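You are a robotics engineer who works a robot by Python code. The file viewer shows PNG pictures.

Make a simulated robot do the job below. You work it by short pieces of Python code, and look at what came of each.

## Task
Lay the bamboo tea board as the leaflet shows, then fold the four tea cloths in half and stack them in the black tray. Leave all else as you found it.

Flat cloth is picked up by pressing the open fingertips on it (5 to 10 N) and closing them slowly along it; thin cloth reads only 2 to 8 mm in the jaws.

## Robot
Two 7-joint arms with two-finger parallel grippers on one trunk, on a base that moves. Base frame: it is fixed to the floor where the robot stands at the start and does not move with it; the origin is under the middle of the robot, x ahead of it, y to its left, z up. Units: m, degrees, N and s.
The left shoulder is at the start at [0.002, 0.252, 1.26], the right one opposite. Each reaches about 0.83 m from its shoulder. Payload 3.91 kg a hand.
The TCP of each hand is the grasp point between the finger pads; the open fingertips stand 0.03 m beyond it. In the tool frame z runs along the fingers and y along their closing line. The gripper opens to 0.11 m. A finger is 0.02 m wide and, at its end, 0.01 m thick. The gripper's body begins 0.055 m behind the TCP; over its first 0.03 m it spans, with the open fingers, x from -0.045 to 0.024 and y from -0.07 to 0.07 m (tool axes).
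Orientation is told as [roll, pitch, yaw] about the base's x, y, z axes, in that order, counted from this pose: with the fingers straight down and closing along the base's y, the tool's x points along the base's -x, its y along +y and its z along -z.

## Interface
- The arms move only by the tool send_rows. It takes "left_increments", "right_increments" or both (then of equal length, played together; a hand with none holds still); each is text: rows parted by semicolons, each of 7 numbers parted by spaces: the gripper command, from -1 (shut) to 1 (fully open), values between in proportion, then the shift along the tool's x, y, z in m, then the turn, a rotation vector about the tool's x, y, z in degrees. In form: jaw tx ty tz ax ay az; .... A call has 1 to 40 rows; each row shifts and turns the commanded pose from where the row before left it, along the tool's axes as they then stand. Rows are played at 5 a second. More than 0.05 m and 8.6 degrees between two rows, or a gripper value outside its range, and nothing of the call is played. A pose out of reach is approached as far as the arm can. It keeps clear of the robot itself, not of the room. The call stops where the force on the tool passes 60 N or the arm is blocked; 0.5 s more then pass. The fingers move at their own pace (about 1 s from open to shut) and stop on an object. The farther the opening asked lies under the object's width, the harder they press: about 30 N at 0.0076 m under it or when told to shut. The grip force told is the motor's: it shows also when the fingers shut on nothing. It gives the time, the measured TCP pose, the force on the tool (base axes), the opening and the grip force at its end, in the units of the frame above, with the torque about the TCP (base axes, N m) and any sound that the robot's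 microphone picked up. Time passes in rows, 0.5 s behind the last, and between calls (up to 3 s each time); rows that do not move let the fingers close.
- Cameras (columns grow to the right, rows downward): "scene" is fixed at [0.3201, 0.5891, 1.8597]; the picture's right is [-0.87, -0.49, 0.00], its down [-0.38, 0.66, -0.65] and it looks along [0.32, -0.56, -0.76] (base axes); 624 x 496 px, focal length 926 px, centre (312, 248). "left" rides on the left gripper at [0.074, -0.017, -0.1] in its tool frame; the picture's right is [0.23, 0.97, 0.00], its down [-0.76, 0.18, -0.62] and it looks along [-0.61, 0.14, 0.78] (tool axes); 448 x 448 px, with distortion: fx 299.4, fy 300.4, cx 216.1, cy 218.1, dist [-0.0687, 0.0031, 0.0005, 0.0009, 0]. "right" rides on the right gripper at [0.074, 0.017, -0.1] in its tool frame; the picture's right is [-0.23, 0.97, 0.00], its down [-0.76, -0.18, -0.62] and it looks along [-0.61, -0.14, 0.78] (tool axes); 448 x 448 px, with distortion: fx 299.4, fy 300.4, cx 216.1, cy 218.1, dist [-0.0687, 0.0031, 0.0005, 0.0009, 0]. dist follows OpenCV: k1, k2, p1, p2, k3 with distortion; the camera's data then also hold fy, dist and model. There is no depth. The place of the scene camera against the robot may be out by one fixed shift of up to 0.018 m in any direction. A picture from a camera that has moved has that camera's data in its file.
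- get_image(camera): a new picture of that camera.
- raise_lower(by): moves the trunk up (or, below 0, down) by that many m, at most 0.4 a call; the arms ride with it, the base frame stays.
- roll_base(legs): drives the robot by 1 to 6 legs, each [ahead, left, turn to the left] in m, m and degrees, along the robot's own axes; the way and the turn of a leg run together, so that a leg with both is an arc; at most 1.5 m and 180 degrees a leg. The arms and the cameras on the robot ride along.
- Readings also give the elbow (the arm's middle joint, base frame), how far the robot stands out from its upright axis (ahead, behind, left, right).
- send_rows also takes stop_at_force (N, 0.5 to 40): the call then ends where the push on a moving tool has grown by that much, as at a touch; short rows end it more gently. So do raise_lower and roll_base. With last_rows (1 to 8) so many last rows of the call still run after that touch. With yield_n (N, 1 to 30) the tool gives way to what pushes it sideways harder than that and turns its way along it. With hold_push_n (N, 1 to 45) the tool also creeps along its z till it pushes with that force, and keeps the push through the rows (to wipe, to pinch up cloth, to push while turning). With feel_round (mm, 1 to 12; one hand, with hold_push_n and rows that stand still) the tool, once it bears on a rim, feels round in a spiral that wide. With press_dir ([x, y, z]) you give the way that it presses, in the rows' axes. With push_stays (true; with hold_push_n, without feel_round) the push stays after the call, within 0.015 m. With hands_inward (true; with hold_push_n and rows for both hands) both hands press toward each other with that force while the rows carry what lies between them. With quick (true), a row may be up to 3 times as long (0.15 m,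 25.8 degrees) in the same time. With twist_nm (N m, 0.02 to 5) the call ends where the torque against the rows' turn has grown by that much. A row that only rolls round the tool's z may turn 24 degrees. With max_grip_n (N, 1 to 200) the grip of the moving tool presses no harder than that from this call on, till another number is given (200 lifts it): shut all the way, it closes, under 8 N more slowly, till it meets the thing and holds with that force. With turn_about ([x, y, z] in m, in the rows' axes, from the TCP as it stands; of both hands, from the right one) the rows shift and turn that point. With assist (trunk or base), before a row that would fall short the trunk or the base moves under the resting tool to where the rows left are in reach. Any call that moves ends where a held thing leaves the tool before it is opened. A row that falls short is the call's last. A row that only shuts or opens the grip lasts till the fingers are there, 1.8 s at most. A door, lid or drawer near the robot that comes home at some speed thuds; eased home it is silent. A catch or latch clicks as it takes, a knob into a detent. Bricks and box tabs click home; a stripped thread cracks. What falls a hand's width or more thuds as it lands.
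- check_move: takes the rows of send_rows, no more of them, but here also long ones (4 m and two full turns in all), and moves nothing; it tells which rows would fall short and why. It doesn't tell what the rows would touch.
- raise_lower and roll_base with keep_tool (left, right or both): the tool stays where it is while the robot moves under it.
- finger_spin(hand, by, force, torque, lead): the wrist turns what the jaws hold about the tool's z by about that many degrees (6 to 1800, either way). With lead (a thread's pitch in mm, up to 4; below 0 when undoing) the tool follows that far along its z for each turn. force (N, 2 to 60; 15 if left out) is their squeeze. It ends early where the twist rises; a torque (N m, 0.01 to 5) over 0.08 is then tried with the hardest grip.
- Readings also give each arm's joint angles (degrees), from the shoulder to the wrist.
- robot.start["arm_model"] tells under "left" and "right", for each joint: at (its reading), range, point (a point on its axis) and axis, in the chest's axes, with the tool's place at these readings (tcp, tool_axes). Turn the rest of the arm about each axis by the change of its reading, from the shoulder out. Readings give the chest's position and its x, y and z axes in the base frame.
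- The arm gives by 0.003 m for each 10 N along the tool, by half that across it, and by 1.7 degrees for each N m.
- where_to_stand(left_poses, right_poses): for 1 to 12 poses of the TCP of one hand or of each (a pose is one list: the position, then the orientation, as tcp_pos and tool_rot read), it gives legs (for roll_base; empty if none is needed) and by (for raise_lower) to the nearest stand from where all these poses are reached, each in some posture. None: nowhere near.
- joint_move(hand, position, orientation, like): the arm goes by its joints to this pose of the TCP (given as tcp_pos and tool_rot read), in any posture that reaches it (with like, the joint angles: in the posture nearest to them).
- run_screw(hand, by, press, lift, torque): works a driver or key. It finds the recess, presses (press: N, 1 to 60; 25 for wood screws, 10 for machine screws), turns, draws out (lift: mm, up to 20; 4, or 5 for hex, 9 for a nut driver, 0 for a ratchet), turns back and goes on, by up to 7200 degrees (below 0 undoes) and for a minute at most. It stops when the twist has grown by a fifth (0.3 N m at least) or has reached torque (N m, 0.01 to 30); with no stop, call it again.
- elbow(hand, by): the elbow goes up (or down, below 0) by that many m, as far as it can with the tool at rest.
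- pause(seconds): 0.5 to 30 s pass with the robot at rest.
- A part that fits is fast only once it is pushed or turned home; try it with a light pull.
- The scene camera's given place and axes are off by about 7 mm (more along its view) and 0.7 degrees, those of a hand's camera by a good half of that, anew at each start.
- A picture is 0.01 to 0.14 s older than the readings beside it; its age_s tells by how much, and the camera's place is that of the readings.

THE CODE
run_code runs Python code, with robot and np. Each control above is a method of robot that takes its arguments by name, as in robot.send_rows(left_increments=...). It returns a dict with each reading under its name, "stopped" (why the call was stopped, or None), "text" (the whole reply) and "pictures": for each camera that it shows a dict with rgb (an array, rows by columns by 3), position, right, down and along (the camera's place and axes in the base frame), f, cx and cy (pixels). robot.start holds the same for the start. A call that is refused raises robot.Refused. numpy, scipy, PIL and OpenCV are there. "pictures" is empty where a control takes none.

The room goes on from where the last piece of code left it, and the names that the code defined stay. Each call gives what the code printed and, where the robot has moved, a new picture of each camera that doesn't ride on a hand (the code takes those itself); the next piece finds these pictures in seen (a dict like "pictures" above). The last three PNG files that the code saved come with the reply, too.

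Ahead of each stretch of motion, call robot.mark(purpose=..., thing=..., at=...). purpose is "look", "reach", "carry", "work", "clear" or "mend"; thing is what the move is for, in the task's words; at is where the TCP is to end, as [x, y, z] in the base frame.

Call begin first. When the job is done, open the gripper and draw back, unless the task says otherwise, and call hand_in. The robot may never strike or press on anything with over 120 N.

Request:
begin()

```text
The code runs in /workdir/runs/start0.
time: 0.0
left_tcp_pos: [0.5217, 0.2491, 0.9426]
left_tool_rot: [-0.3, 0.3, -0.3]
left_ft_force: [0.0, 0.0, 0.0]
left_moment: [0.0, 0.0, 0.0]
left_gripper_width: 0.11
left_grasp_force: 0.1
left_joint angles: [62.0, 31.1, -53.5, 77.8, 57.9, -98.3, 34.5]
left_elbow: [0.2561, 0.4031, 1.1051]
right_tcp_pos: [0.5, -0.2019, 0.9196]
right_tool_rot: [-0.3, 0.1, -0.3]
right_ft_force: [0.0, 0.0, 0.0]
right_moment: [0.0, 0.0, 0.0]
right_gripper_width: 0.11
right_grasp_force: 0.1
right_joint angles: [50.1, 20.2, -38.2, 81.9, 40.2, -106.8, 33.5]
right_elbow: [0.238, -0.3502, 1.044]
trunk travel left (down, up): [-0.514, 0.0]
robot x, y, heading: [0.0019, -0.0032, -0.0]
stands out: [0.58, 0.28, 0.49, 0.43]
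chest position: [-0.0176, 0.0001, 1.2626]
chest axes: [[0.9929, 0.0, -0.1193], [0.0, 1.0, 0.0], [0.1193, 0.0, 0.9929]]
at 0 s; pictures: scene
```

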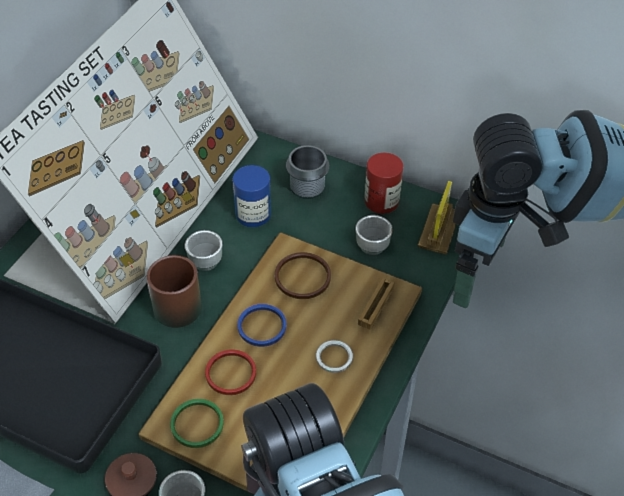

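```python
import numpy as np, cv2
from PIL import Image
print(robot.start.keys())
print(robot.start['arm_model'])
P={}
for c in ['scene','left','right']:
    r=robot.get_image(camera=c)
    print(r.keys())
    p=r['pictures'][c]; P[c]=p
    print({k:v for k,v in p.items() if k!='rgb'})
Image.fromarray(P['left']['rgb']).resize((896,896),Image.LANCZOS).save('l.png')
Image.fromarray(P['right']['rgb']).resize((896,896),Image.LANCZOS).save('r.png')
Image.fromarray(P['scene']['rgb'][0:330,0:270]).resize((1080,1320),Image.LANCZOS).save('s.png')
```

```text
dict_keys(['stopped', 'text', 'time', 'left_tcp_pos', 'left_tool_rot', 'left_ft_force', 'left_moment', 'left_gripper_width', 'left_grasp_force', 'left_joint angles', 'left_elbow', 'right_tcp_pos', 'right_tool_rot', 'right_ft_force', 'right_moment', 'right_gripper_width', 'right_grasp_force', 'right_joint angles', 'right_elbow', 'trunk travel left (down, up)', 'robot x, y, heading', 'stands out', 'chest position', 'chest axes', 'pictures', 'arm_model'])
{'left': {'at': [62.0, 31.13, -53.46, 77.81, 57.95, -98.31, 34.46], 'range': [[-66.0, 170.0], [-23.0, 147.0], [-147.0, 147.0], [2.0, 144.0], [-164.0, 164.0], [-115.0, 115.0], [-172.0, 172.0]], 'point': [[0.02, 0.182, 0.0], [0.02, 0.252, 0.0], [0.0955, 0.3036, -0.0401], [0.2909, 0.4034, -0.1238], [0.3868, 0.3676, -0.1143], [0.5521, 0.25, -0.0645], [0.5583, 0.2497, -0.1192]], 'axis': [[0.0, -1.0, 0.0], [0.4695, 0.0, 0.8829], [-0.7558, -0.517, 0.4019], [-0.1055, -0.5097, -0.8539], [-0.7913, 0.563, -0.2383], [-0.5664, -0.8219, -0.061], [-0.1135, 0.0045, 0.9935]], 'slides': [False, False, False, False, False, False, False], 'tcp': [0.5736, 0.2491, -0.2533], 'tool_axes': [[-0.9935, 0.0046, -0.1135], [0.0051, 1.0, -0.0039], [0.1135, -0.0045, -0.9935]]}, 'right': {'at': [50.12, 20.23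, -38.18, 81.94, 40.17, -106.76, 33.46], 'range': [[-66.0, 170.0], [-23.0, 147.0], [-147.0, 147.0], [2.0, 144.0], [-164.0, 164.0], [-115.0, 115.0], [-172.0, 172.0]], 'point': [[0.02, -0.182, 0.0], [0.02, -0.252, 0.0], [0.0919, -0.2865, -0.0601], [0.2797, -0.3497, -0.1862], [0.3732, -0.3107, -0.169], [0.5325, -0.2009, -0.0902], [0.5389, -0.2012, -0.1448]], 'axis': [[0.0, -1.0, 0.0], [-0.6412, 0.0, -0.7674], [0.7201, -0.3458, -0.6016], [0.1877, -0.7376, 0.6486], [0.7624, 0.5258, 0.3773], [0.5429, -0.8369, 0.0692], [0.1174, -0.006, -0.9931]], 'slides': [False, False, False, False, False, False, False], 'tcp': [0.5548, -0.202, -0.2789], 'tool_axes': [[-0.9931, 0.0049, -0.1174], [0.0056, 1.0, -0.0054], [0.1174, -0.006, -0.9931]]}}
dict_keys(['stopped', 'text', 'taken', 'pictures'])
{'position': array([0.3201, 0.5891, 1.8597]), 'right': array([-0.869 , -0.4948,  0.    ]), 'down': array([-0.3767,  0.6617, -0.6482]), 'along': array([ 0.3207, -0.5633, -0.7614]), 'f': 925.5, 'cx': 312.0, 'cy': 248.0, 'age_s': 0.112}
dict_keys(['stopped', 'text', 'taken', 'pictures'])
{'position': array([0.449 , 0.233 , 1.0425]), 'right': array([-0.2223,  0.975 , -0.0014]), 'down': array([0.767 , 0.1758, 0.6171]), 'along': array([ 0.6019,  0.1361, -0.7868]), 'f': 299.4, 'cx': 216.1, 'cy': 218.1, 'fy': 300.4, 'dist': array([-0.0687,  0.0031,  0.0005,  0.0009,  0.    ]), 'model': 'radial', 'age_s': 0.04}
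dict_keys(['stopped', 'text', 'taken', 'pictures'])
{'position': array([ 0.4269, -0.184 ,  1.0202]), 'right': array([ 0.2325,  0.9726, -0.0055]), 'down': array([ 0.7625, -0.1787,  0.6218]), 'along': array([ 0.6038, -0.1488, -0.7832]), 'f': 299.4, 'cx': 216.1, 'cy': 218.1, 'fy': 300.4, 'dist': array([-0.0687,  0.0031,  0.0005,  0.0009,  0.    ]), 'model': 'radial', 'age_s': 0.041}
at 0 s; pictures: l.png, r.png, s.png
```

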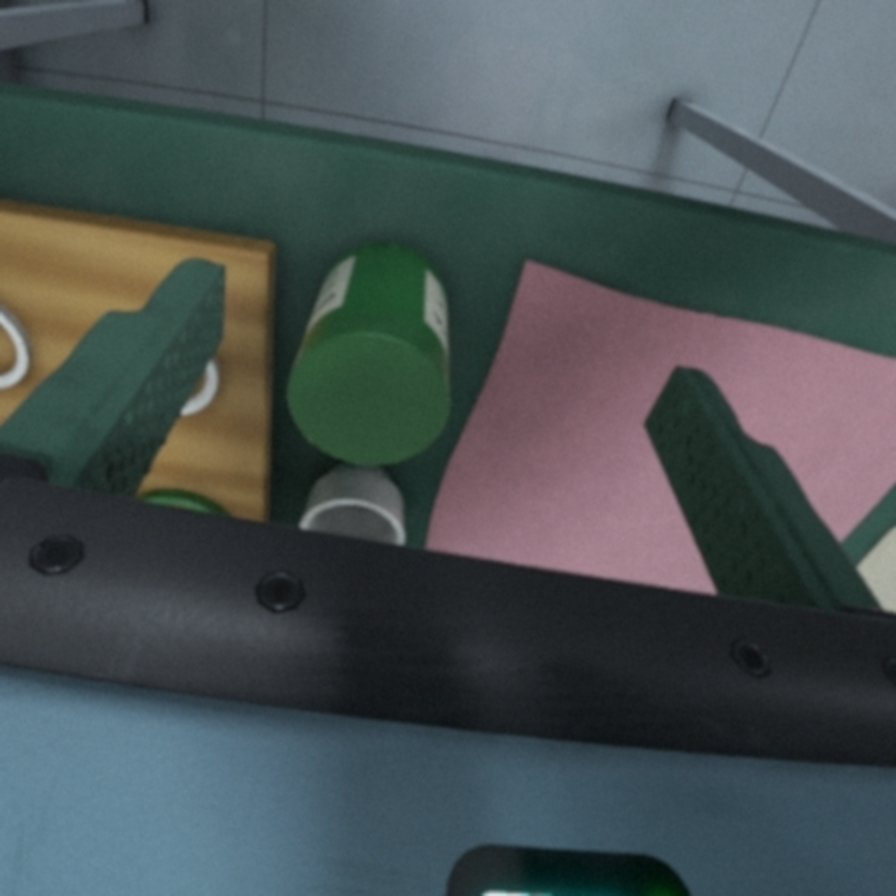

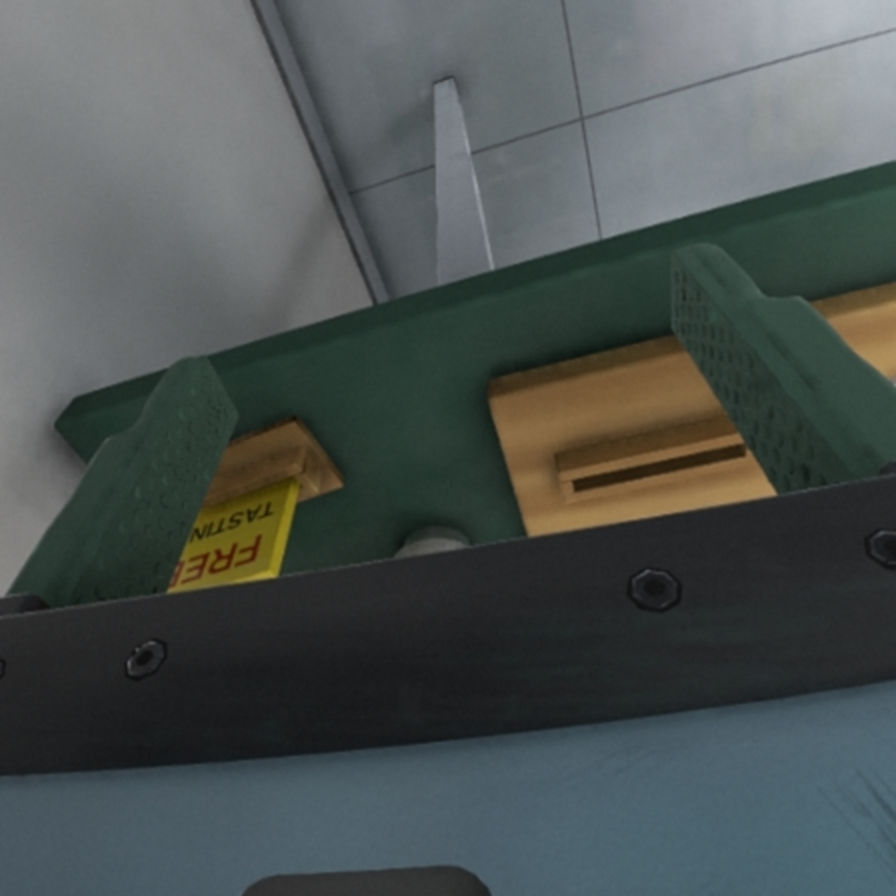

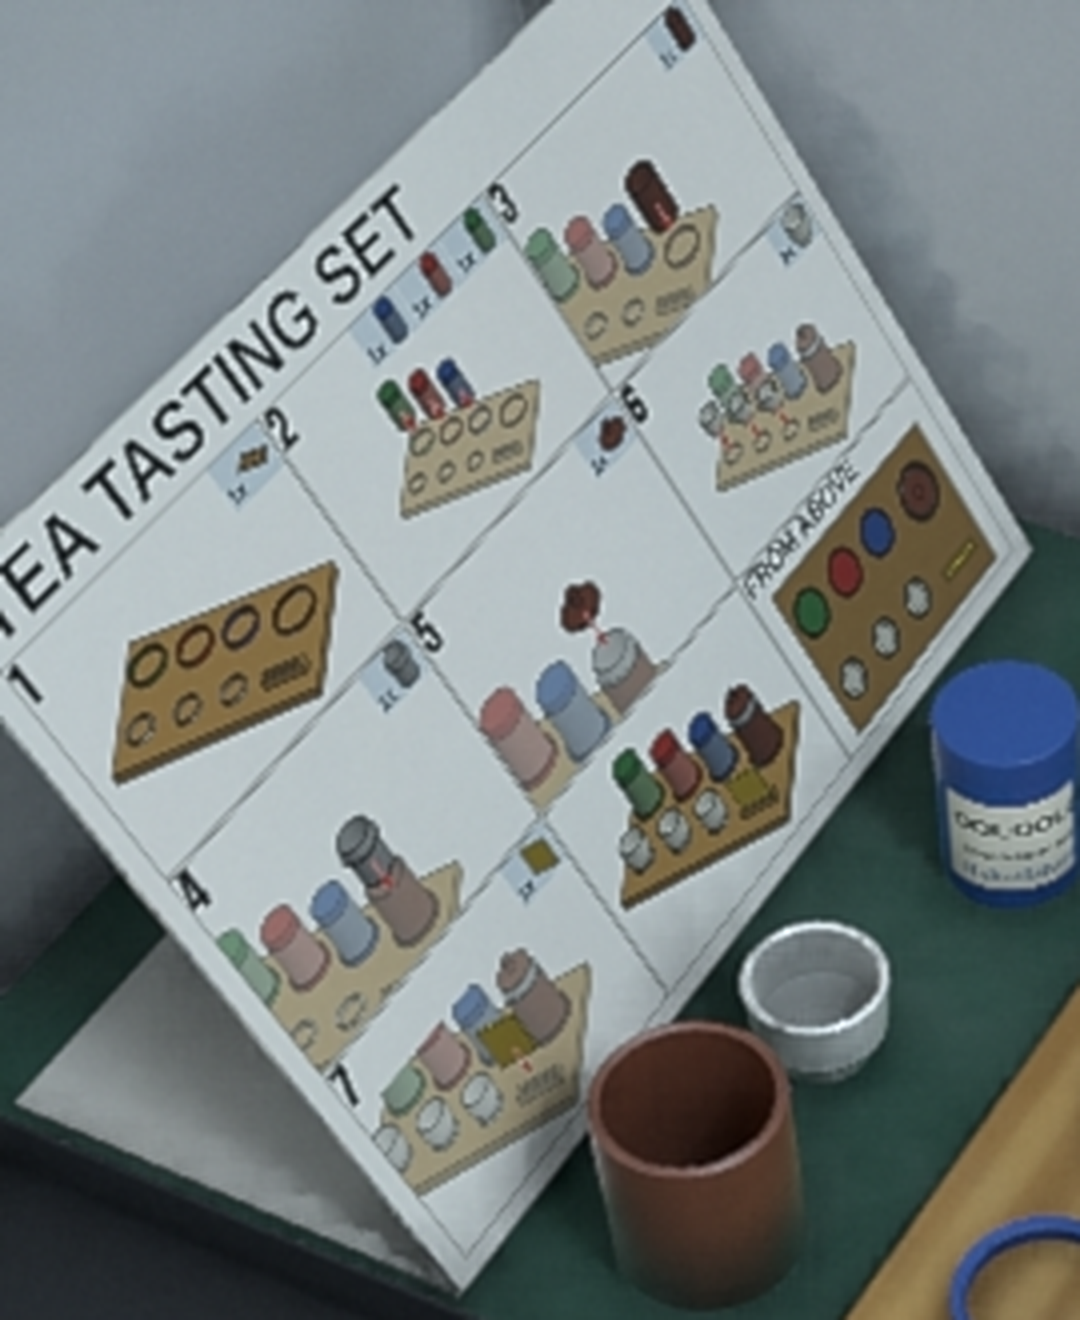

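```python
from scipy.spatial.transform import Rotation as Rot
def ray(p,u,v):
    if 'dist' in p:
        K=np.array([[p['f'],0,p['cx']],[0,p['fy'],p['cy']],[0,0,1]])
        x,y=cv2.undistortPoints(np.array([[[u,v]]],float),K,np.array(p['dist']))[0,0]
    else:
        x=(u-p['cx'])/p['f']; y=(v-p['cy'])/p['f']
    d=x*np.array(p['right'])+y*np.array(p['down'])+np.array(p['along'])
    return np.array(p['position']),d/np.linalg.norm(d)
def onz(p,u,v,z):
    o,d=ray(p,u,v); return o+d*(z-o[2])/d[2]
def proj(p,X):
    X=np.atleast_2d(np.array(X,float))-np.array(p['position'])
    c=np.stack([X@p['right'],X@p['down'],X@p['along']],1)
    x=c[:,0]/c[:,2]; y=c[:,1]/c[:,2]
    if 'dist' in p:
        k1,k2,p1,p2,k3=p['dist']; r2=x*x+y*y; s=1+k1*r2+k2*r2*r2
        x,y=x*s+2*p1*x*y+p2*(r2+2*x*x), y*s+p1*(r2+2*y*y)+2*p2*x*y
        return np.stack([p['f']*x+p['cx'],p['fy']*y+p['cy']],1)
    return np.stack([p['f']*x+p['cx'],p['f']*y+p['cy']],1)
def tri(obs):
    A=np.zeros((3,3));b=np.zeros(3);L=[]
    for p,u,v in obs:
        o,d=ray(p,u,v);M=np.eye(3)-np.outer(d,d);A+=M;b+=M@o;L.append((o,M))
    X=np.linalg.solve(A,b)
    return X,[float(np.linalg.norm(M@(X-o))) for o,M in L]
np.set_printoptions(precision=4,suppress=True)
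def avg(c,n=6):
    ps=[robot.get_image(camera=c)['pictures'][c] for _ in range(n)]
    p=dict(ps[-1]); p['rgb']=np.mean([q['rgb'].astype(float) for q in ps],0).round().astype(np.uint8); return p
S0=avg('scene',6); L0=avg('left',3); R0=avg('right',3)
print(tri([(S0,421.5,288),(R0,244.5,193)]))
def crop(p,x0,y0,x1,y1,s,name,grid=None):
    im=cv2.resize(p['rgb'][y0:y1,x0:x1],None,fx=s,fy=s,interpolation=cv2.INTER_CUBIC)
    if grid:
        for x in range((x0//grid+1)*grid,x1,grid):
            X=int((x-x0+.5)*s); cv2.line(im,(X,0),(X,10),(255,255,0),1); cv2.putText(im,str(x),(X+2,20),0,0.4,(255,255,0),1)
        for y in range((y0//grid+1)*grid,y1,grid):
            Y=int((y-y0+.5)*s); cv2.line(im,(0,Y),(10,Y),(255,255,0),1); cv2.putText(im,str(y),(12,Y+4),0,0.4,(255,255,0),1)
    Image.fromarray(im).save(name)
src=np.float32([[-17,146],[162,-22],[258,137],[115,323]]); 
src=np.float32([[-12,163],[161,-17],[258,137],[115,323]])
dst=np.float32([[0,0],[1400,0],[1400,1100],[0,1100]])
H=cv2.getPerspectiveTransform(src,dst)
Image.fromarray(cv2.warpPerspective(S0['rgb'],H,(1400,1100),flags=cv2.INTER_CUBIC)).save('leaf.png')
crop(S0,130,130,490,330,4,'a.png',20)
crop(S0,0,296,400,496,3,'b.png',20)
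```

```text
(array([ 0.5829, -0.1988,  0.802 ]), [0.008483763446269844, 0.008483763446269783])
at 0 s; pictures: leaf.png, a.png, b.png
```

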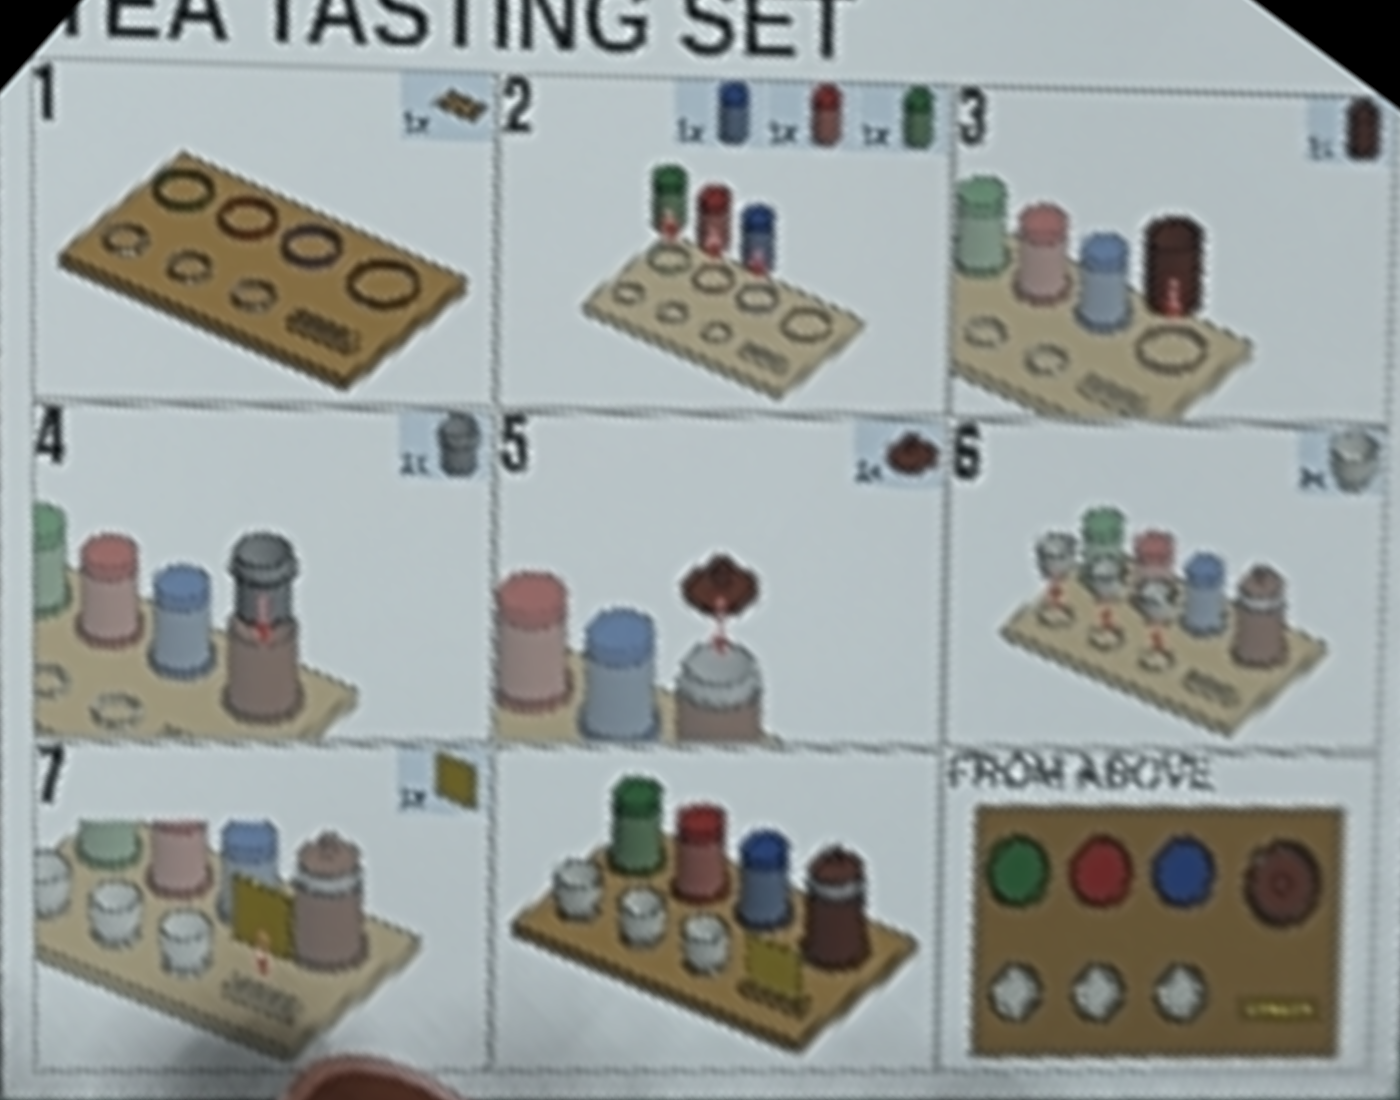

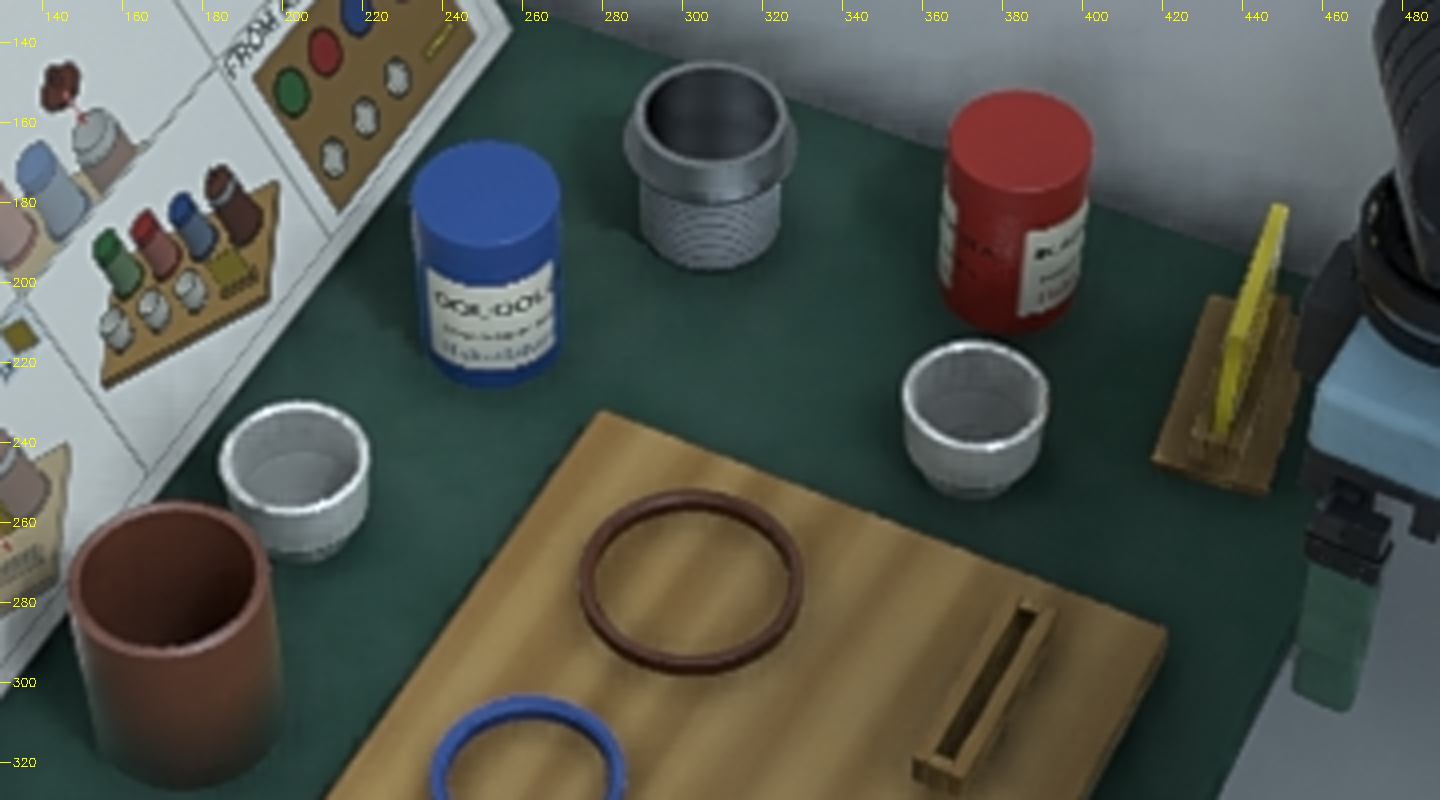

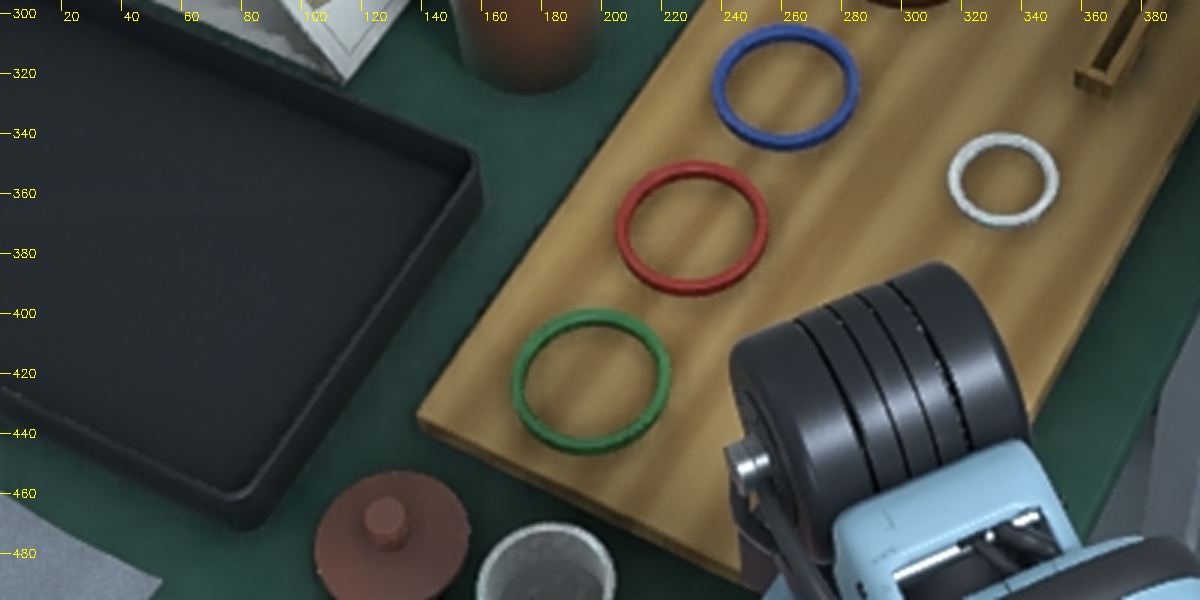

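```python
crop(R0,60,150,400,300,4,'a.png',20)
crop(L0,0,80,448,320,3,'b.png',20)
for z in [0.76,0.78,0.80]:
    print(z)
    for n,(u,v) in dict(bFR=(280,232),bNR=(421.5,287),bFL=(138.5,434),brown=(302.5,275),blue=(261.5,325),red=(230.5,372),green=(197,423),w3=(334,355.5),slotR=(387,280),slotL=(364,321),trayNR=(160,366),trayNL=(83,472),leafL=(115,323),leafR=(258,137),lid=(131,480),cloth=(53,489)).items():
        print(' ',n,onz(S0,u,v,z))
    print(' L corner',onz(L0,137,122,z),' R corner',onz(R0,244.5,193,z), 'pink',onz(L0,263,130,z), 'edge',onz(L0,0,43,z),onz(L0,447,120,z),onz(R0,37,198,z),onz(R0,447,81,z))
```

```text
0.76
  bFR [ 0.8438 -0.2283  0.76  ]
  bNR [ 0.6018 -0.2391  0.76  ]
  bFL [0.8232 0.1728 0.76  ]
  brown [ 0.7691 -0.1704  0.76  ]
  blue [ 0.7743 -0.06    0.76  ]
  red [0.7696 0.0302 0.76  ]
  green [0.7648 0.1205 0.76  ]
  w3 [ 0.657  -0.0657  0.76  ]
  slotR [ 0.653  -0.2254  0.76  ]
  slotL [ 0.6478 -0.1403  0.76  ]
  trayNR [0.8613 0.071  0.76  ]
  trayNL [0.8525 0.2529 0.76  ]
  leafL [0.9621 0.0428 0.76  ]
  leafR [ 0.9902 -0.3982  0.76  ]
  lid [0.7917 0.2312 0.76  ]
  cloth [0.8708 0.2906 0.76  ]
 L corner [0.5672 0.1809 0.76  ]  R corner [ 0.6019 -0.1969  0.76  ] pink [0.5481 0.3023 0.76  ] edge [0.52   0.0572 0.76  ] [0.4935 0.4777 0.76  ] [ 0.556  -0.4164  0.76  ] [ 0.5282 -0.0087  0.76  ]
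0.78
  bFR [ 0.8343 -0.2135  0.78  ]
  bNR [ 0.5966 -0.224   0.78  ]
  bFL [0.814  0.1804 0.78  ]
  brown [ 0.761  -0.1566  0.78  ]
  blue [ 0.7661 -0.0482  0.78  ]
  red [0.7615 0.0404 0.78  ]
  green [0.7567 0.129  0.78  ]
  w3 [ 0.6508 -0.0538  0.78  ]
  slotR [ 0.6469 -0.2106  0.78  ]
  slotL [ 0.6419 -0.127   0.78  ]
  trayNR [0.8515 0.0804 0.78  ]
  trayNL [0.8428 0.259  0.78  ]
  leafL [0.9504 0.0527 0.78  ]
  leafR [ 0.978  -0.3803  0.78  ]
  lid [0.7831 0.2377 0.78  ]
  cloth [0.8608 0.296  0.78  ]
 L corner [0.5588 0.1846 0.78  ]  R corner [ 0.5885 -0.1959  0.78  ] pink [0.5411 0.2974 0.78  ] edge [0.515  0.0696 0.78  ] [0.4903 0.4604 0.78  ] [ 0.5461 -0.3985  0.78  ] [ 0.5204 -0.0222  0.78  ]
0.8
  bFR [ 0.8248 -0.1986  0.8   ]
  bNR [ 0.5915 -0.2089  0.8   ]
  bFL [0.8049 0.1879 0.8   ]
  brown [ 0.7528 -0.1428  0.8   ]
  blue [ 0.7578 -0.0364  0.8   ]
  red [0.7533 0.0506 0.8   ]
  green [0.7486 0.1375 0.8   ]
  w3 [ 0.6447 -0.0419  0.8   ]
  slotR [ 0.6409 -0.1958  0.8   ]
  slotL [ 0.6359 -0.1137  0.8   ]
  trayNR [0.8416 0.0898 0.8   ]
  trayNL [0.8331 0.2652 0.8   ]
  leafL [0.9387 0.0626 0.8   ]
  leafR [ 0.9658 -0.3623  0.8   ]
  lid [0.7746 0.2442 0.8   ]
  cloth [0.8507 0.3014 0.8   ]
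 L corner [0.5505 0.1883 0.8   ]  R corner [ 0.575  -0.1949  0.8   ] pink [0.5341 0.2925 0.8   ] edge [0.51   0.0821 0.8   ] [0.4872 0.4431 0.8   ] [ 0.5362 -0.3807  0.8   ] [ 0.5126 -0.0357  0.8   ]
at 0 s; pictures: a.png, b.png
```

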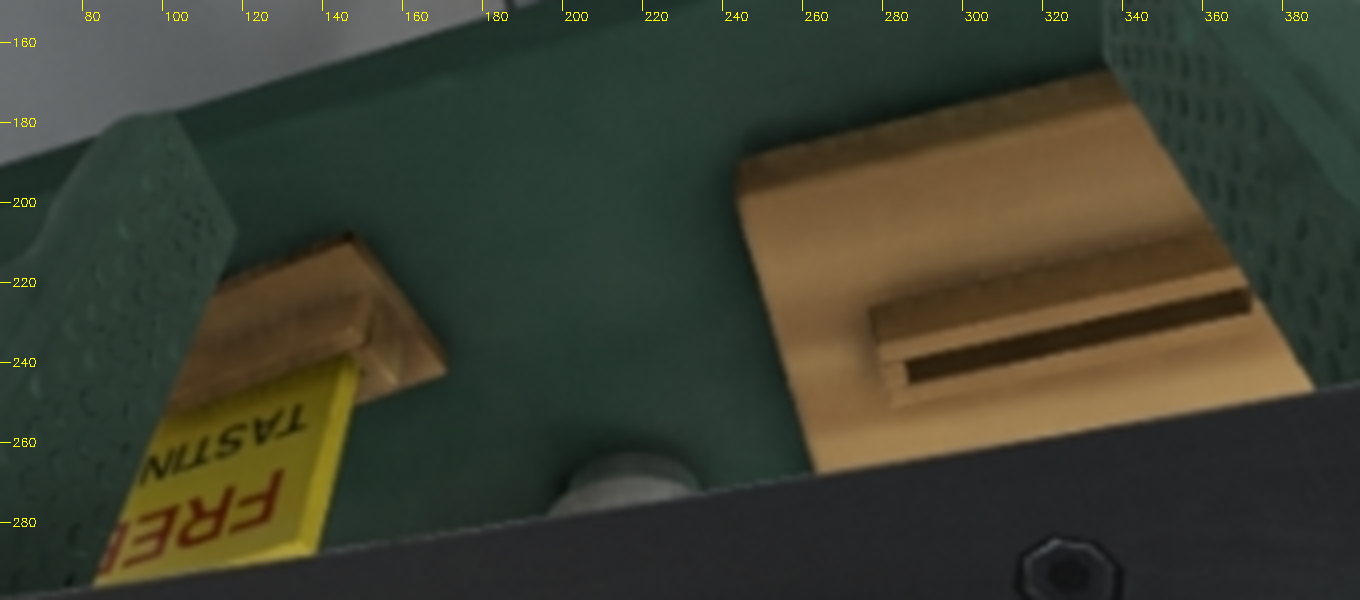

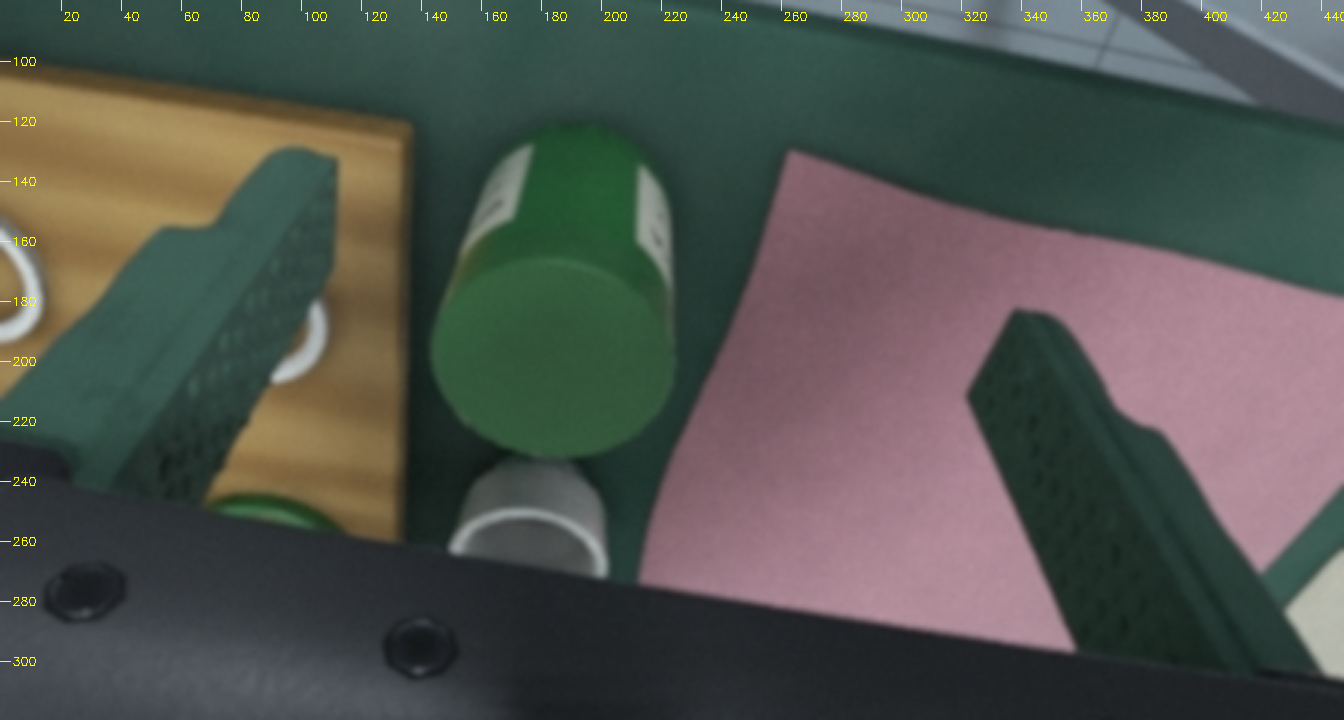

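```python
R00=np.diag([-1.,1,-1])
def Rof(rpy): return Rot.from_euler('xyz',rpy,degrees=True).as_matrix()@R00
def rpyof(R): return Rot.from_matrix(R@R00).as_euler('xyz',degrees=True)
st=robot.start
print(np.array(st['left_tcp_pos'])+Rof(st['left_tool_rot'])@[0.074,-0.017,-0.1])
print('legs',onz(R0,222,39,0),onz(L0,338,50,0),onz(L0,72,5,0))
zt=0.775
print('blue',onz(S0,251,178,zt+0.085),onz(S0,253,212,zt))
print('red',onz(S0,384.5,165,zt+0.085),onz(S0,382,200,zt))
print('strainer',onz(S0,307.5,157,zt+0.06),onz(S0,307,184,zt))
print('pot',onz(S0,172,274,zt+0.095),onz(S0,176,308,zt))
print('cupA',onz(S0,373,228,zt+0.04),'cupB',onz(S0,203,244,zt+0.04),'cupC',onz(S0,182,489,zt+0.04))
print('card',onz(S0,449,181,zt+0.08),onz(S0,438,214,zt+0.08))
print('green',onz(L0,184,198,zt+0.085))
print(robot.where_to_stand(right_poses=[[0.87,-0.24,0.85,0,0,0],[0.87,-0.24,1.0,0,0,0],[0.70,-0.37,0.85,0,0,0],[0.81,-0.34,0.84,0,0,0],[0.87,-0.01,0.85,0,0,0],[0.76,0.04,0.98,0,0,0],[0.64,-0.17,0.85,0,0,0]],left_poses=[[0.59,0.23,0.85,0,0,0],[0.76,0.13,0.98,0,0,0],[0.78,0.24,0.8,0,0,0]]))
```

```text
[0.4481 0.233  1.0431]
legs [ 0.551  -0.2016  0.    ] [0.5069 0.6379 0.    ] [ 0.5645 -0.1791  0.    ]
blue [ 0.8905 -0.2259  0.86  ] [ 0.8958 -0.2323  0.775 ]
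red [ 0.7272 -0.3511  0.86  ] [ 0.7292 -0.3574  0.775 ]
strainer [ 0.8517 -0.3303  0.835 ] [ 0.8521 -0.3288  0.775 ]
pot [ 0.8807 -0.0074  0.87  ] [ 0.8925 -0.0153  0.775 ]
cupA [ 0.6997 -0.2638  0.815 ] cupB [ 0.9049 -0.1103  0.815 ] cupC [0.7072 0.228  0.815 ]
card [ 0.6285 -0.3734  0.855 ] [ 0.6146 -0.3031  0.855 ]
green [0.5756 0.2373 0.86  ]
{'stopped': None, 'text': 'legs: [[0.3, 0.15, 0.0]]\nby: -0.2', 'legs': [[0.3, 0.15, 0.0]], 'by': -0.2, 'pictures': {}}
at 0 s; pictures: scene
```

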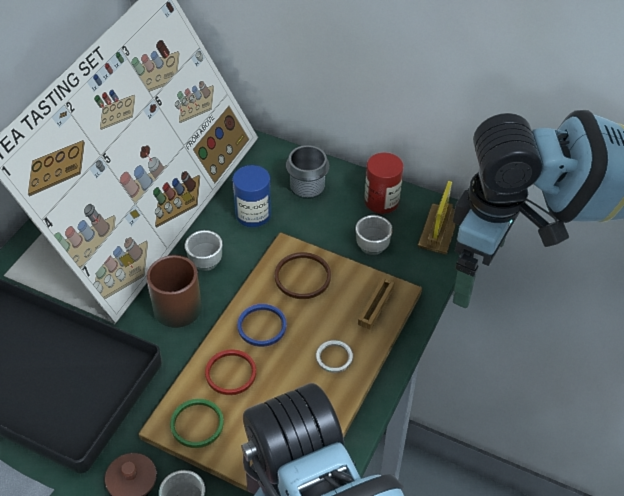

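```python
print('wall',onz(R0,131,0,0.0),onz(R0,191,148,0.0), onz(R0,140,0,0.0),onz(R0,195,148,0))
print('table right end',onz(S0,263,132,0.775),onz(S0,440,194,0.775),onz(R0,28,212,0.775),onz(R0,42,232,0.775))
for ps in ([[0.905,-0.11,0.81,0,0,0]],[[0.85,-0.33,0.83,0,0,0]],[[0.89,-0.23,0.85,0,0,0]],[[1.0,0.0,0.85,0,0,0]],[[1.05,0.0,0.85,0,0,0]],[[1.1,0.0,0.85,0,0,0]],[[0.95,-0.3,0.85,0,0,0]],[[0.76,-0.15,1.0,0,0,0]]):
    print(ps,robot.where_to_stand(right_poses=ps)['text'].replace('\n',' '))
AM=robot.start['arm_model']
def fk(h,q):
    m=AM[h]; R=np.eye(3); t=np.zeros(3); pts=[]
    for a,p,q0,qi in zip(m['axis'],m['point'],m['at'],q):
        a=np.array(a);a=a/np.linalg.norm(a);p=np.array(p)
        pts.append(R@p+t)
        Ri=Rot.from_rotvec(a*np.radians(qi-q0)).as_matrix()
        t=R@(p-Ri@p)+t; R=R@Ri
    return R@np.array(m['tcp'])+t, R@np.array(m['tool_axes']).T, np.array(pts)
C=np.array(st['chest axes']).T; cp=np.array(st['chest position'])
for h in ['left','right']:
    p,R,pts=fk(h,st[h+'_joint angles']); print(cp+C@p,rpyof(C@R),cp+C@pts[3])
```

```text
wall [ 0.3894 -0.4304  0.    ] [ 0.8723 -0.3915  0.    ] [ 0.3961 -0.4054  0.    ] [ 0.8758 -0.3772  0.    ]
table right end [ 0.9802 -0.3997  0.775 ] [ 0.6536 -0.4158  0.775 ] [ 0.5621 -0.4237  0.775 ] [ 0.5906 -0.425   0.775 ]
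[[0.905, -0.11, 0.81, 0, 0, 0]] legs: [[0.375, 0.075, 0.0]] by: -0.1
[[0.85, -0.33, 0.83, 0, 0, 0]] legs: [[0.3, 0.0, 0.0]] by: -0.1
[[0.89, -0.23, 0.85, 0, 0, 0]] legs: [[0.3, 0.0, 0.0]] by: -0.2
[[1.0, 0.0, 0.85, 0, 0, 0]] legs: [[0.45, 0.15, 0.0]] by: -0.1
[[1.05, 0.0, 0.85, 0, 0, 0]] legs: [[0.45, 0.15, 0.0], [0.0, 0.0, 15.0]] by: -0.1
[[1.1, 0.0, 0.85, 0, 0, 0]] legs: [[0.375, 0.15, 0.0], [0.0, 0.0, 30.0]] by: -0.2
[[0.95, -0.3, 0.85, 0, 0, 0]] legs: [[0.375, 0.075, 0.0]] by: -0.2
[[0.76, -0.15, 1.0, 0, 0, 0]] legs: [[0.225, 0.0, 0.0]] by: -0.1
[0.5217 0.249  0.9424] [-0.2097  0.3232 -0.2527] [0.2565 0.4033 1.1049]
[ 0.4996 -0.2017  0.9191] [-0.3449  0.214  -0.3038] [ 0.2379 -0.3494  1.0442]
at 0 s; pictures: scene
```

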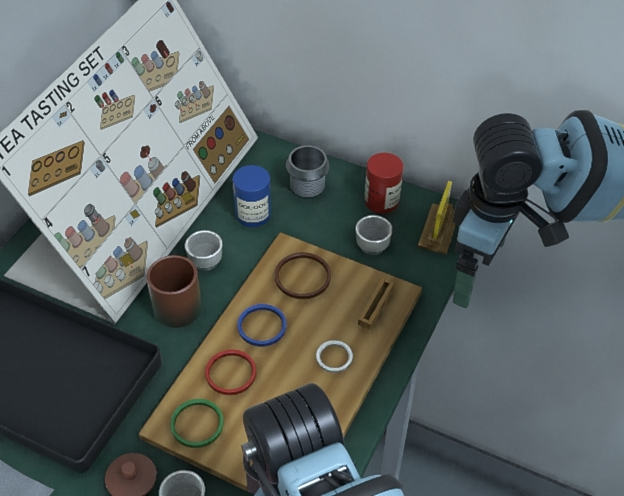

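```python
print(onz(S0,420,452,0),onz(S0,540,495,0))
for ps in ([[0.3,1.6,0.9,0,0,0]],[[1.3,0.4,0.9,0,0,0]],[[1.2,0.4,0.9,0,0,0]],[[1.1,0.4,0.9,0,0,0]],[[1.0,0.4,0.9,0,0,0]],[[1.05,0.3,0.9,0,0,0]],[[1.05,1.2,0.9,0,0,0]],[[1.15,1.3,0.9,0,0,0]]):
    print(ps,robot.where_to_stand(left_poses=ps)['text'].replace('\n',' '))
for ps in ([[0.3,-1.0,0.9,0,0,0]],[[0.3,-0.9,0.9,0,0,0]]):
    print(ps,robot.where_to_stand(right_poses=ps)['text'].replace('\n',' '))
print(robot.where_to_stand(right_poses=[[0.89,-0.23,0.84,0,0,0],[0.89,-0.23,0.95,0,0,0],[0.73,-0.35,0.84,0,0,-90],[0.85,-0.33,0.83,0,0,-60],[0.905,-0.11,0.81,0,0,0],[0.76,0.04,0.95,0,0,0],[0.62,-0.34,0.85,0,0,-80],[0.645,-0.05,0.82,0,0,0]],left_poses=[[0.59,0.23,0.85,0,0,0],[0.76,0.13,0.95,0,0,0],[0.78,0.24,0.8,0,0,0]])['text'])
```

```text
[ 0.6003 -0.3882  0.    ] [ 0.3322 -0.4232  0.    ]
[[0.3, 1.6, 0.9, 0, 0, 0]] legs: [[0.15, 0.9, 0.0]] by: 0.0
[[1.3, 0.4, 0.9, 0, 0, 0]] legs: None by: None
[[1.2, 0.4, 0.9, 0, 0, 0]] legs: None by: None
[[1.1, 0.4, 0.9, 0, 0, 0]] legs: [[0.45, 0.15, 0.0], [0.0, 0.0, -15.0]] by: -0.1
[[1.0, 0.4, 0.9, 0, 0, 0]] legs: [[0.45, 0.15, 0.0]] by: -0.1
[[1.05, 0.3, 0.9, 0, 0, 0]] legs: [[0.45, 0.15, 0.0], [0.0, 0.0, -15.0]] by: -0.1
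[[1.05, 1.2, 0.9, 0, 0, 0]] legs: [[0.3, 0.9, 0.0], [0.0, 0.0, -60.0]] by: -0.2
[[1.15, 1.3, 0.9, 0, 0, 0]] legs: None by: None
[[0.3, -1.0, 0.9, 0, 0, 0]] legs: None by: None
[[0.3, -0.9, 0.9, 0, 0, 0]] legs: [[0.15, -0.075, 0.0]] by: -0.1
legs: [[0.375, 0.15, 0.0]]
by: -0.1
at 0 s; pictures: scene
```

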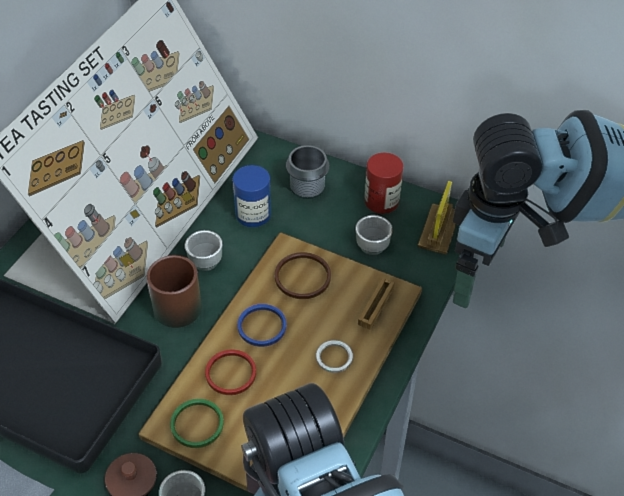

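```python
ST=dict(robot.start)
def upd(r):
    for k,v in r.items():
        if k not in('pictures',): ST[k]=v
    return r
def show(r,hs=('left','right')):
    print('t',r.get('time'),'stopped',r['stopped'],'base',r.get('robot x, y, heading'))
    for h in hs:
        if h+'_tcp_pos' in r: print(' ',h,r[h+'_tcp_pos'],r[h+'_tool_rot'],'F',r[h+'_ft_force'],'M',r[h+'_moment'],'w',r[h+'_gripper_width'],r[h+'_grasp_force'],'elb',r[h+'_elbow'],'q',r[h+'_joint angles'])
    for l in r['text'].split('\n'):
        if not any(l.startswith(k) for k in ['left_','right_','time','trunk','robot x','stands','chest']): print('  |',l)
def save(p,name,s=2):
    Image.fromarray(p['rgb']).resize((p['rgb'].shape[1]*s,p['rgb'].shape[0]*s),Image.BICUBIC).save(name)
robot.mark(purpose='reach',thing='tea tins',at=[0.62,0.40,0.94])
r=upd(robot.roll_base(legs=[[0.10,0.15,0]])); show(r); print(r['stands out'])
L1=avg('left',3); R1=avg('right',3); S1=avg('scene',4)
save(L1,'l.png'); save(R1,'r.png')
```

```text
t 2.3 stopped None base [0.0977, 0.1454, 0.4]
  left [0.6214, 0.3986, 0.9424] [-0.3, 0.4, 0.0] F [-0.1, 0.0, 0.1] M [0.02, -0.02, -0.01] w 0.11 0.0 elb [0.355, 0.5519, 1.1052] q [62.0, 31.1, -53.5, 77.8, 57.9, -98.3, 34.5]
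  right [0.6016, -0.0524, 0.9192] [-0.4, 0.1, 0.0] F [-0.4, 0.0, 0.2] M [0.02, -0.06, 0.01] w 0.11 0.1 elb [0.34, -0.2022, 1.0441] q [50.1, 20.2, -38.2, 81.9, 40.2, -106.8, 33.5]
[0.58, 0.28, 0.49, 0.43]
at 2 s; pictures: scene, l.png, r.png
```

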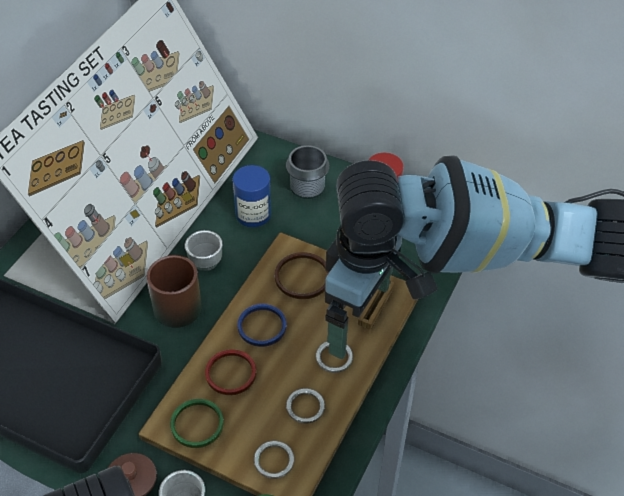

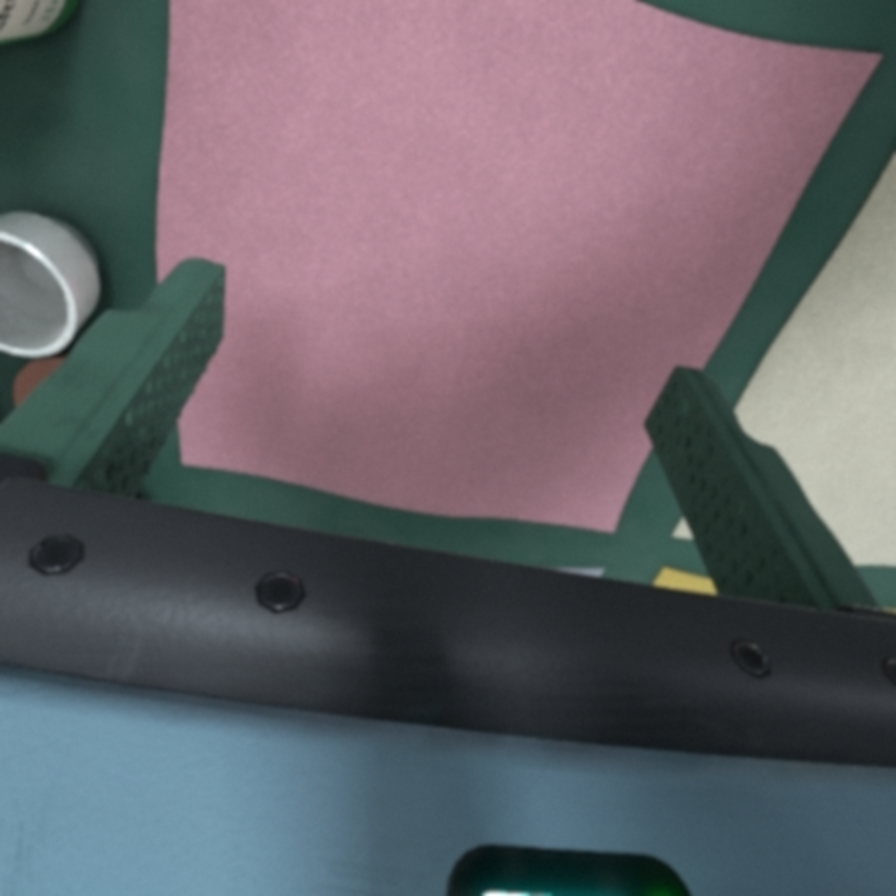

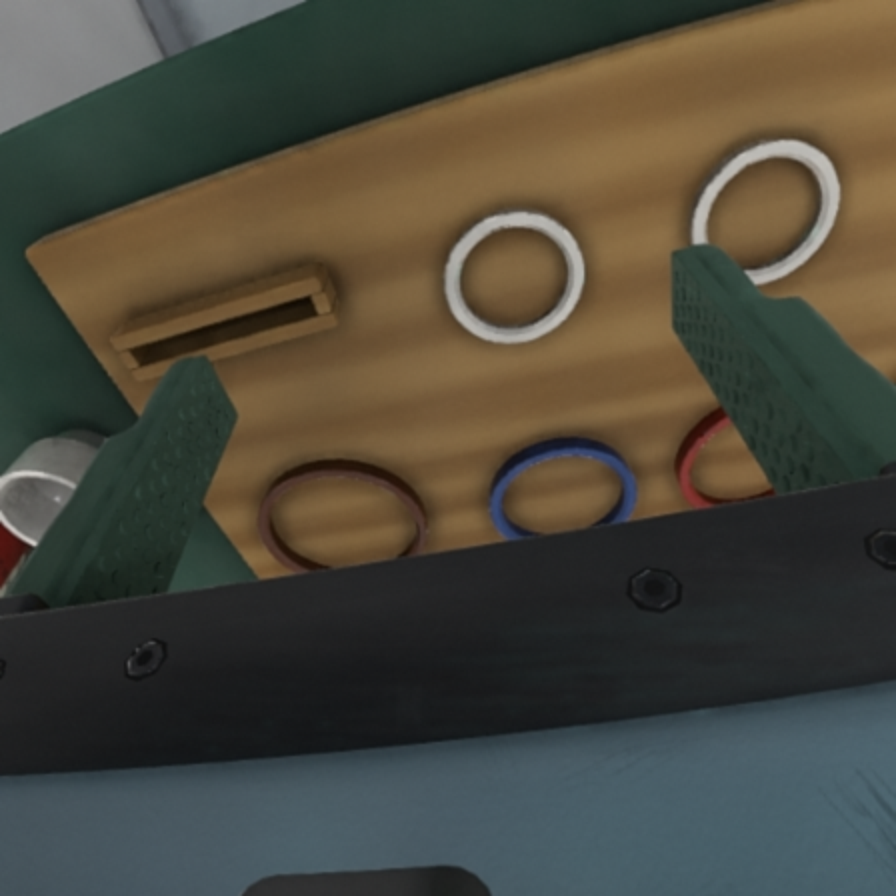

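```python
crop(R1,0,100,200,220,6,'a.png',10)
crop(R0,230,170,390,270,8,'b.png',10)
print(tri([(R0,243.8,199),(R1,13,127)]))
for a,b in [((285.3,239.7),(65,174)),((286.8,245.5),(69,183.5)),((370.5,221),(156,147))]:
    print(tri([(R0,*a),(R1,*b)]))
for uv in [(441,26),(307,265.5),(91,232),(336,269),(331,284),(302,284)]: print(uv,onz(L1,*uv,0.775))
```

```text
(array([ 0.5697, -0.196 ,  0.8175]), [0.0007243031968917031, 0.0007243031968917283])
(array([ 0.6082, -0.1679,  0.8325]), [0.00032936004792752523, 0.00032936004792768044])
(array([ 0.615 , -0.1677,  0.8338]), [0.0010537934656548416, 0.0010537934656549253])
(array([ 0.6054, -0.0963,  0.8302]), [9.772056751208266e-05, 9.772056751203825e-05])
(441, 26) [0.5244 0.559  0.775 ]
(307, 265.5) [0.8022 0.5626 0.775 ]
(91, 232) [0.8076 0.2887 0.775 ]
(336, 269) [0.8    0.6034 0.775 ]
(331, 284) [0.8295 0.6111 0.775 ]
(302, 284) [0.8383 0.5712 0.775 ]
at 2 s; pictures: a.png, b.png
```

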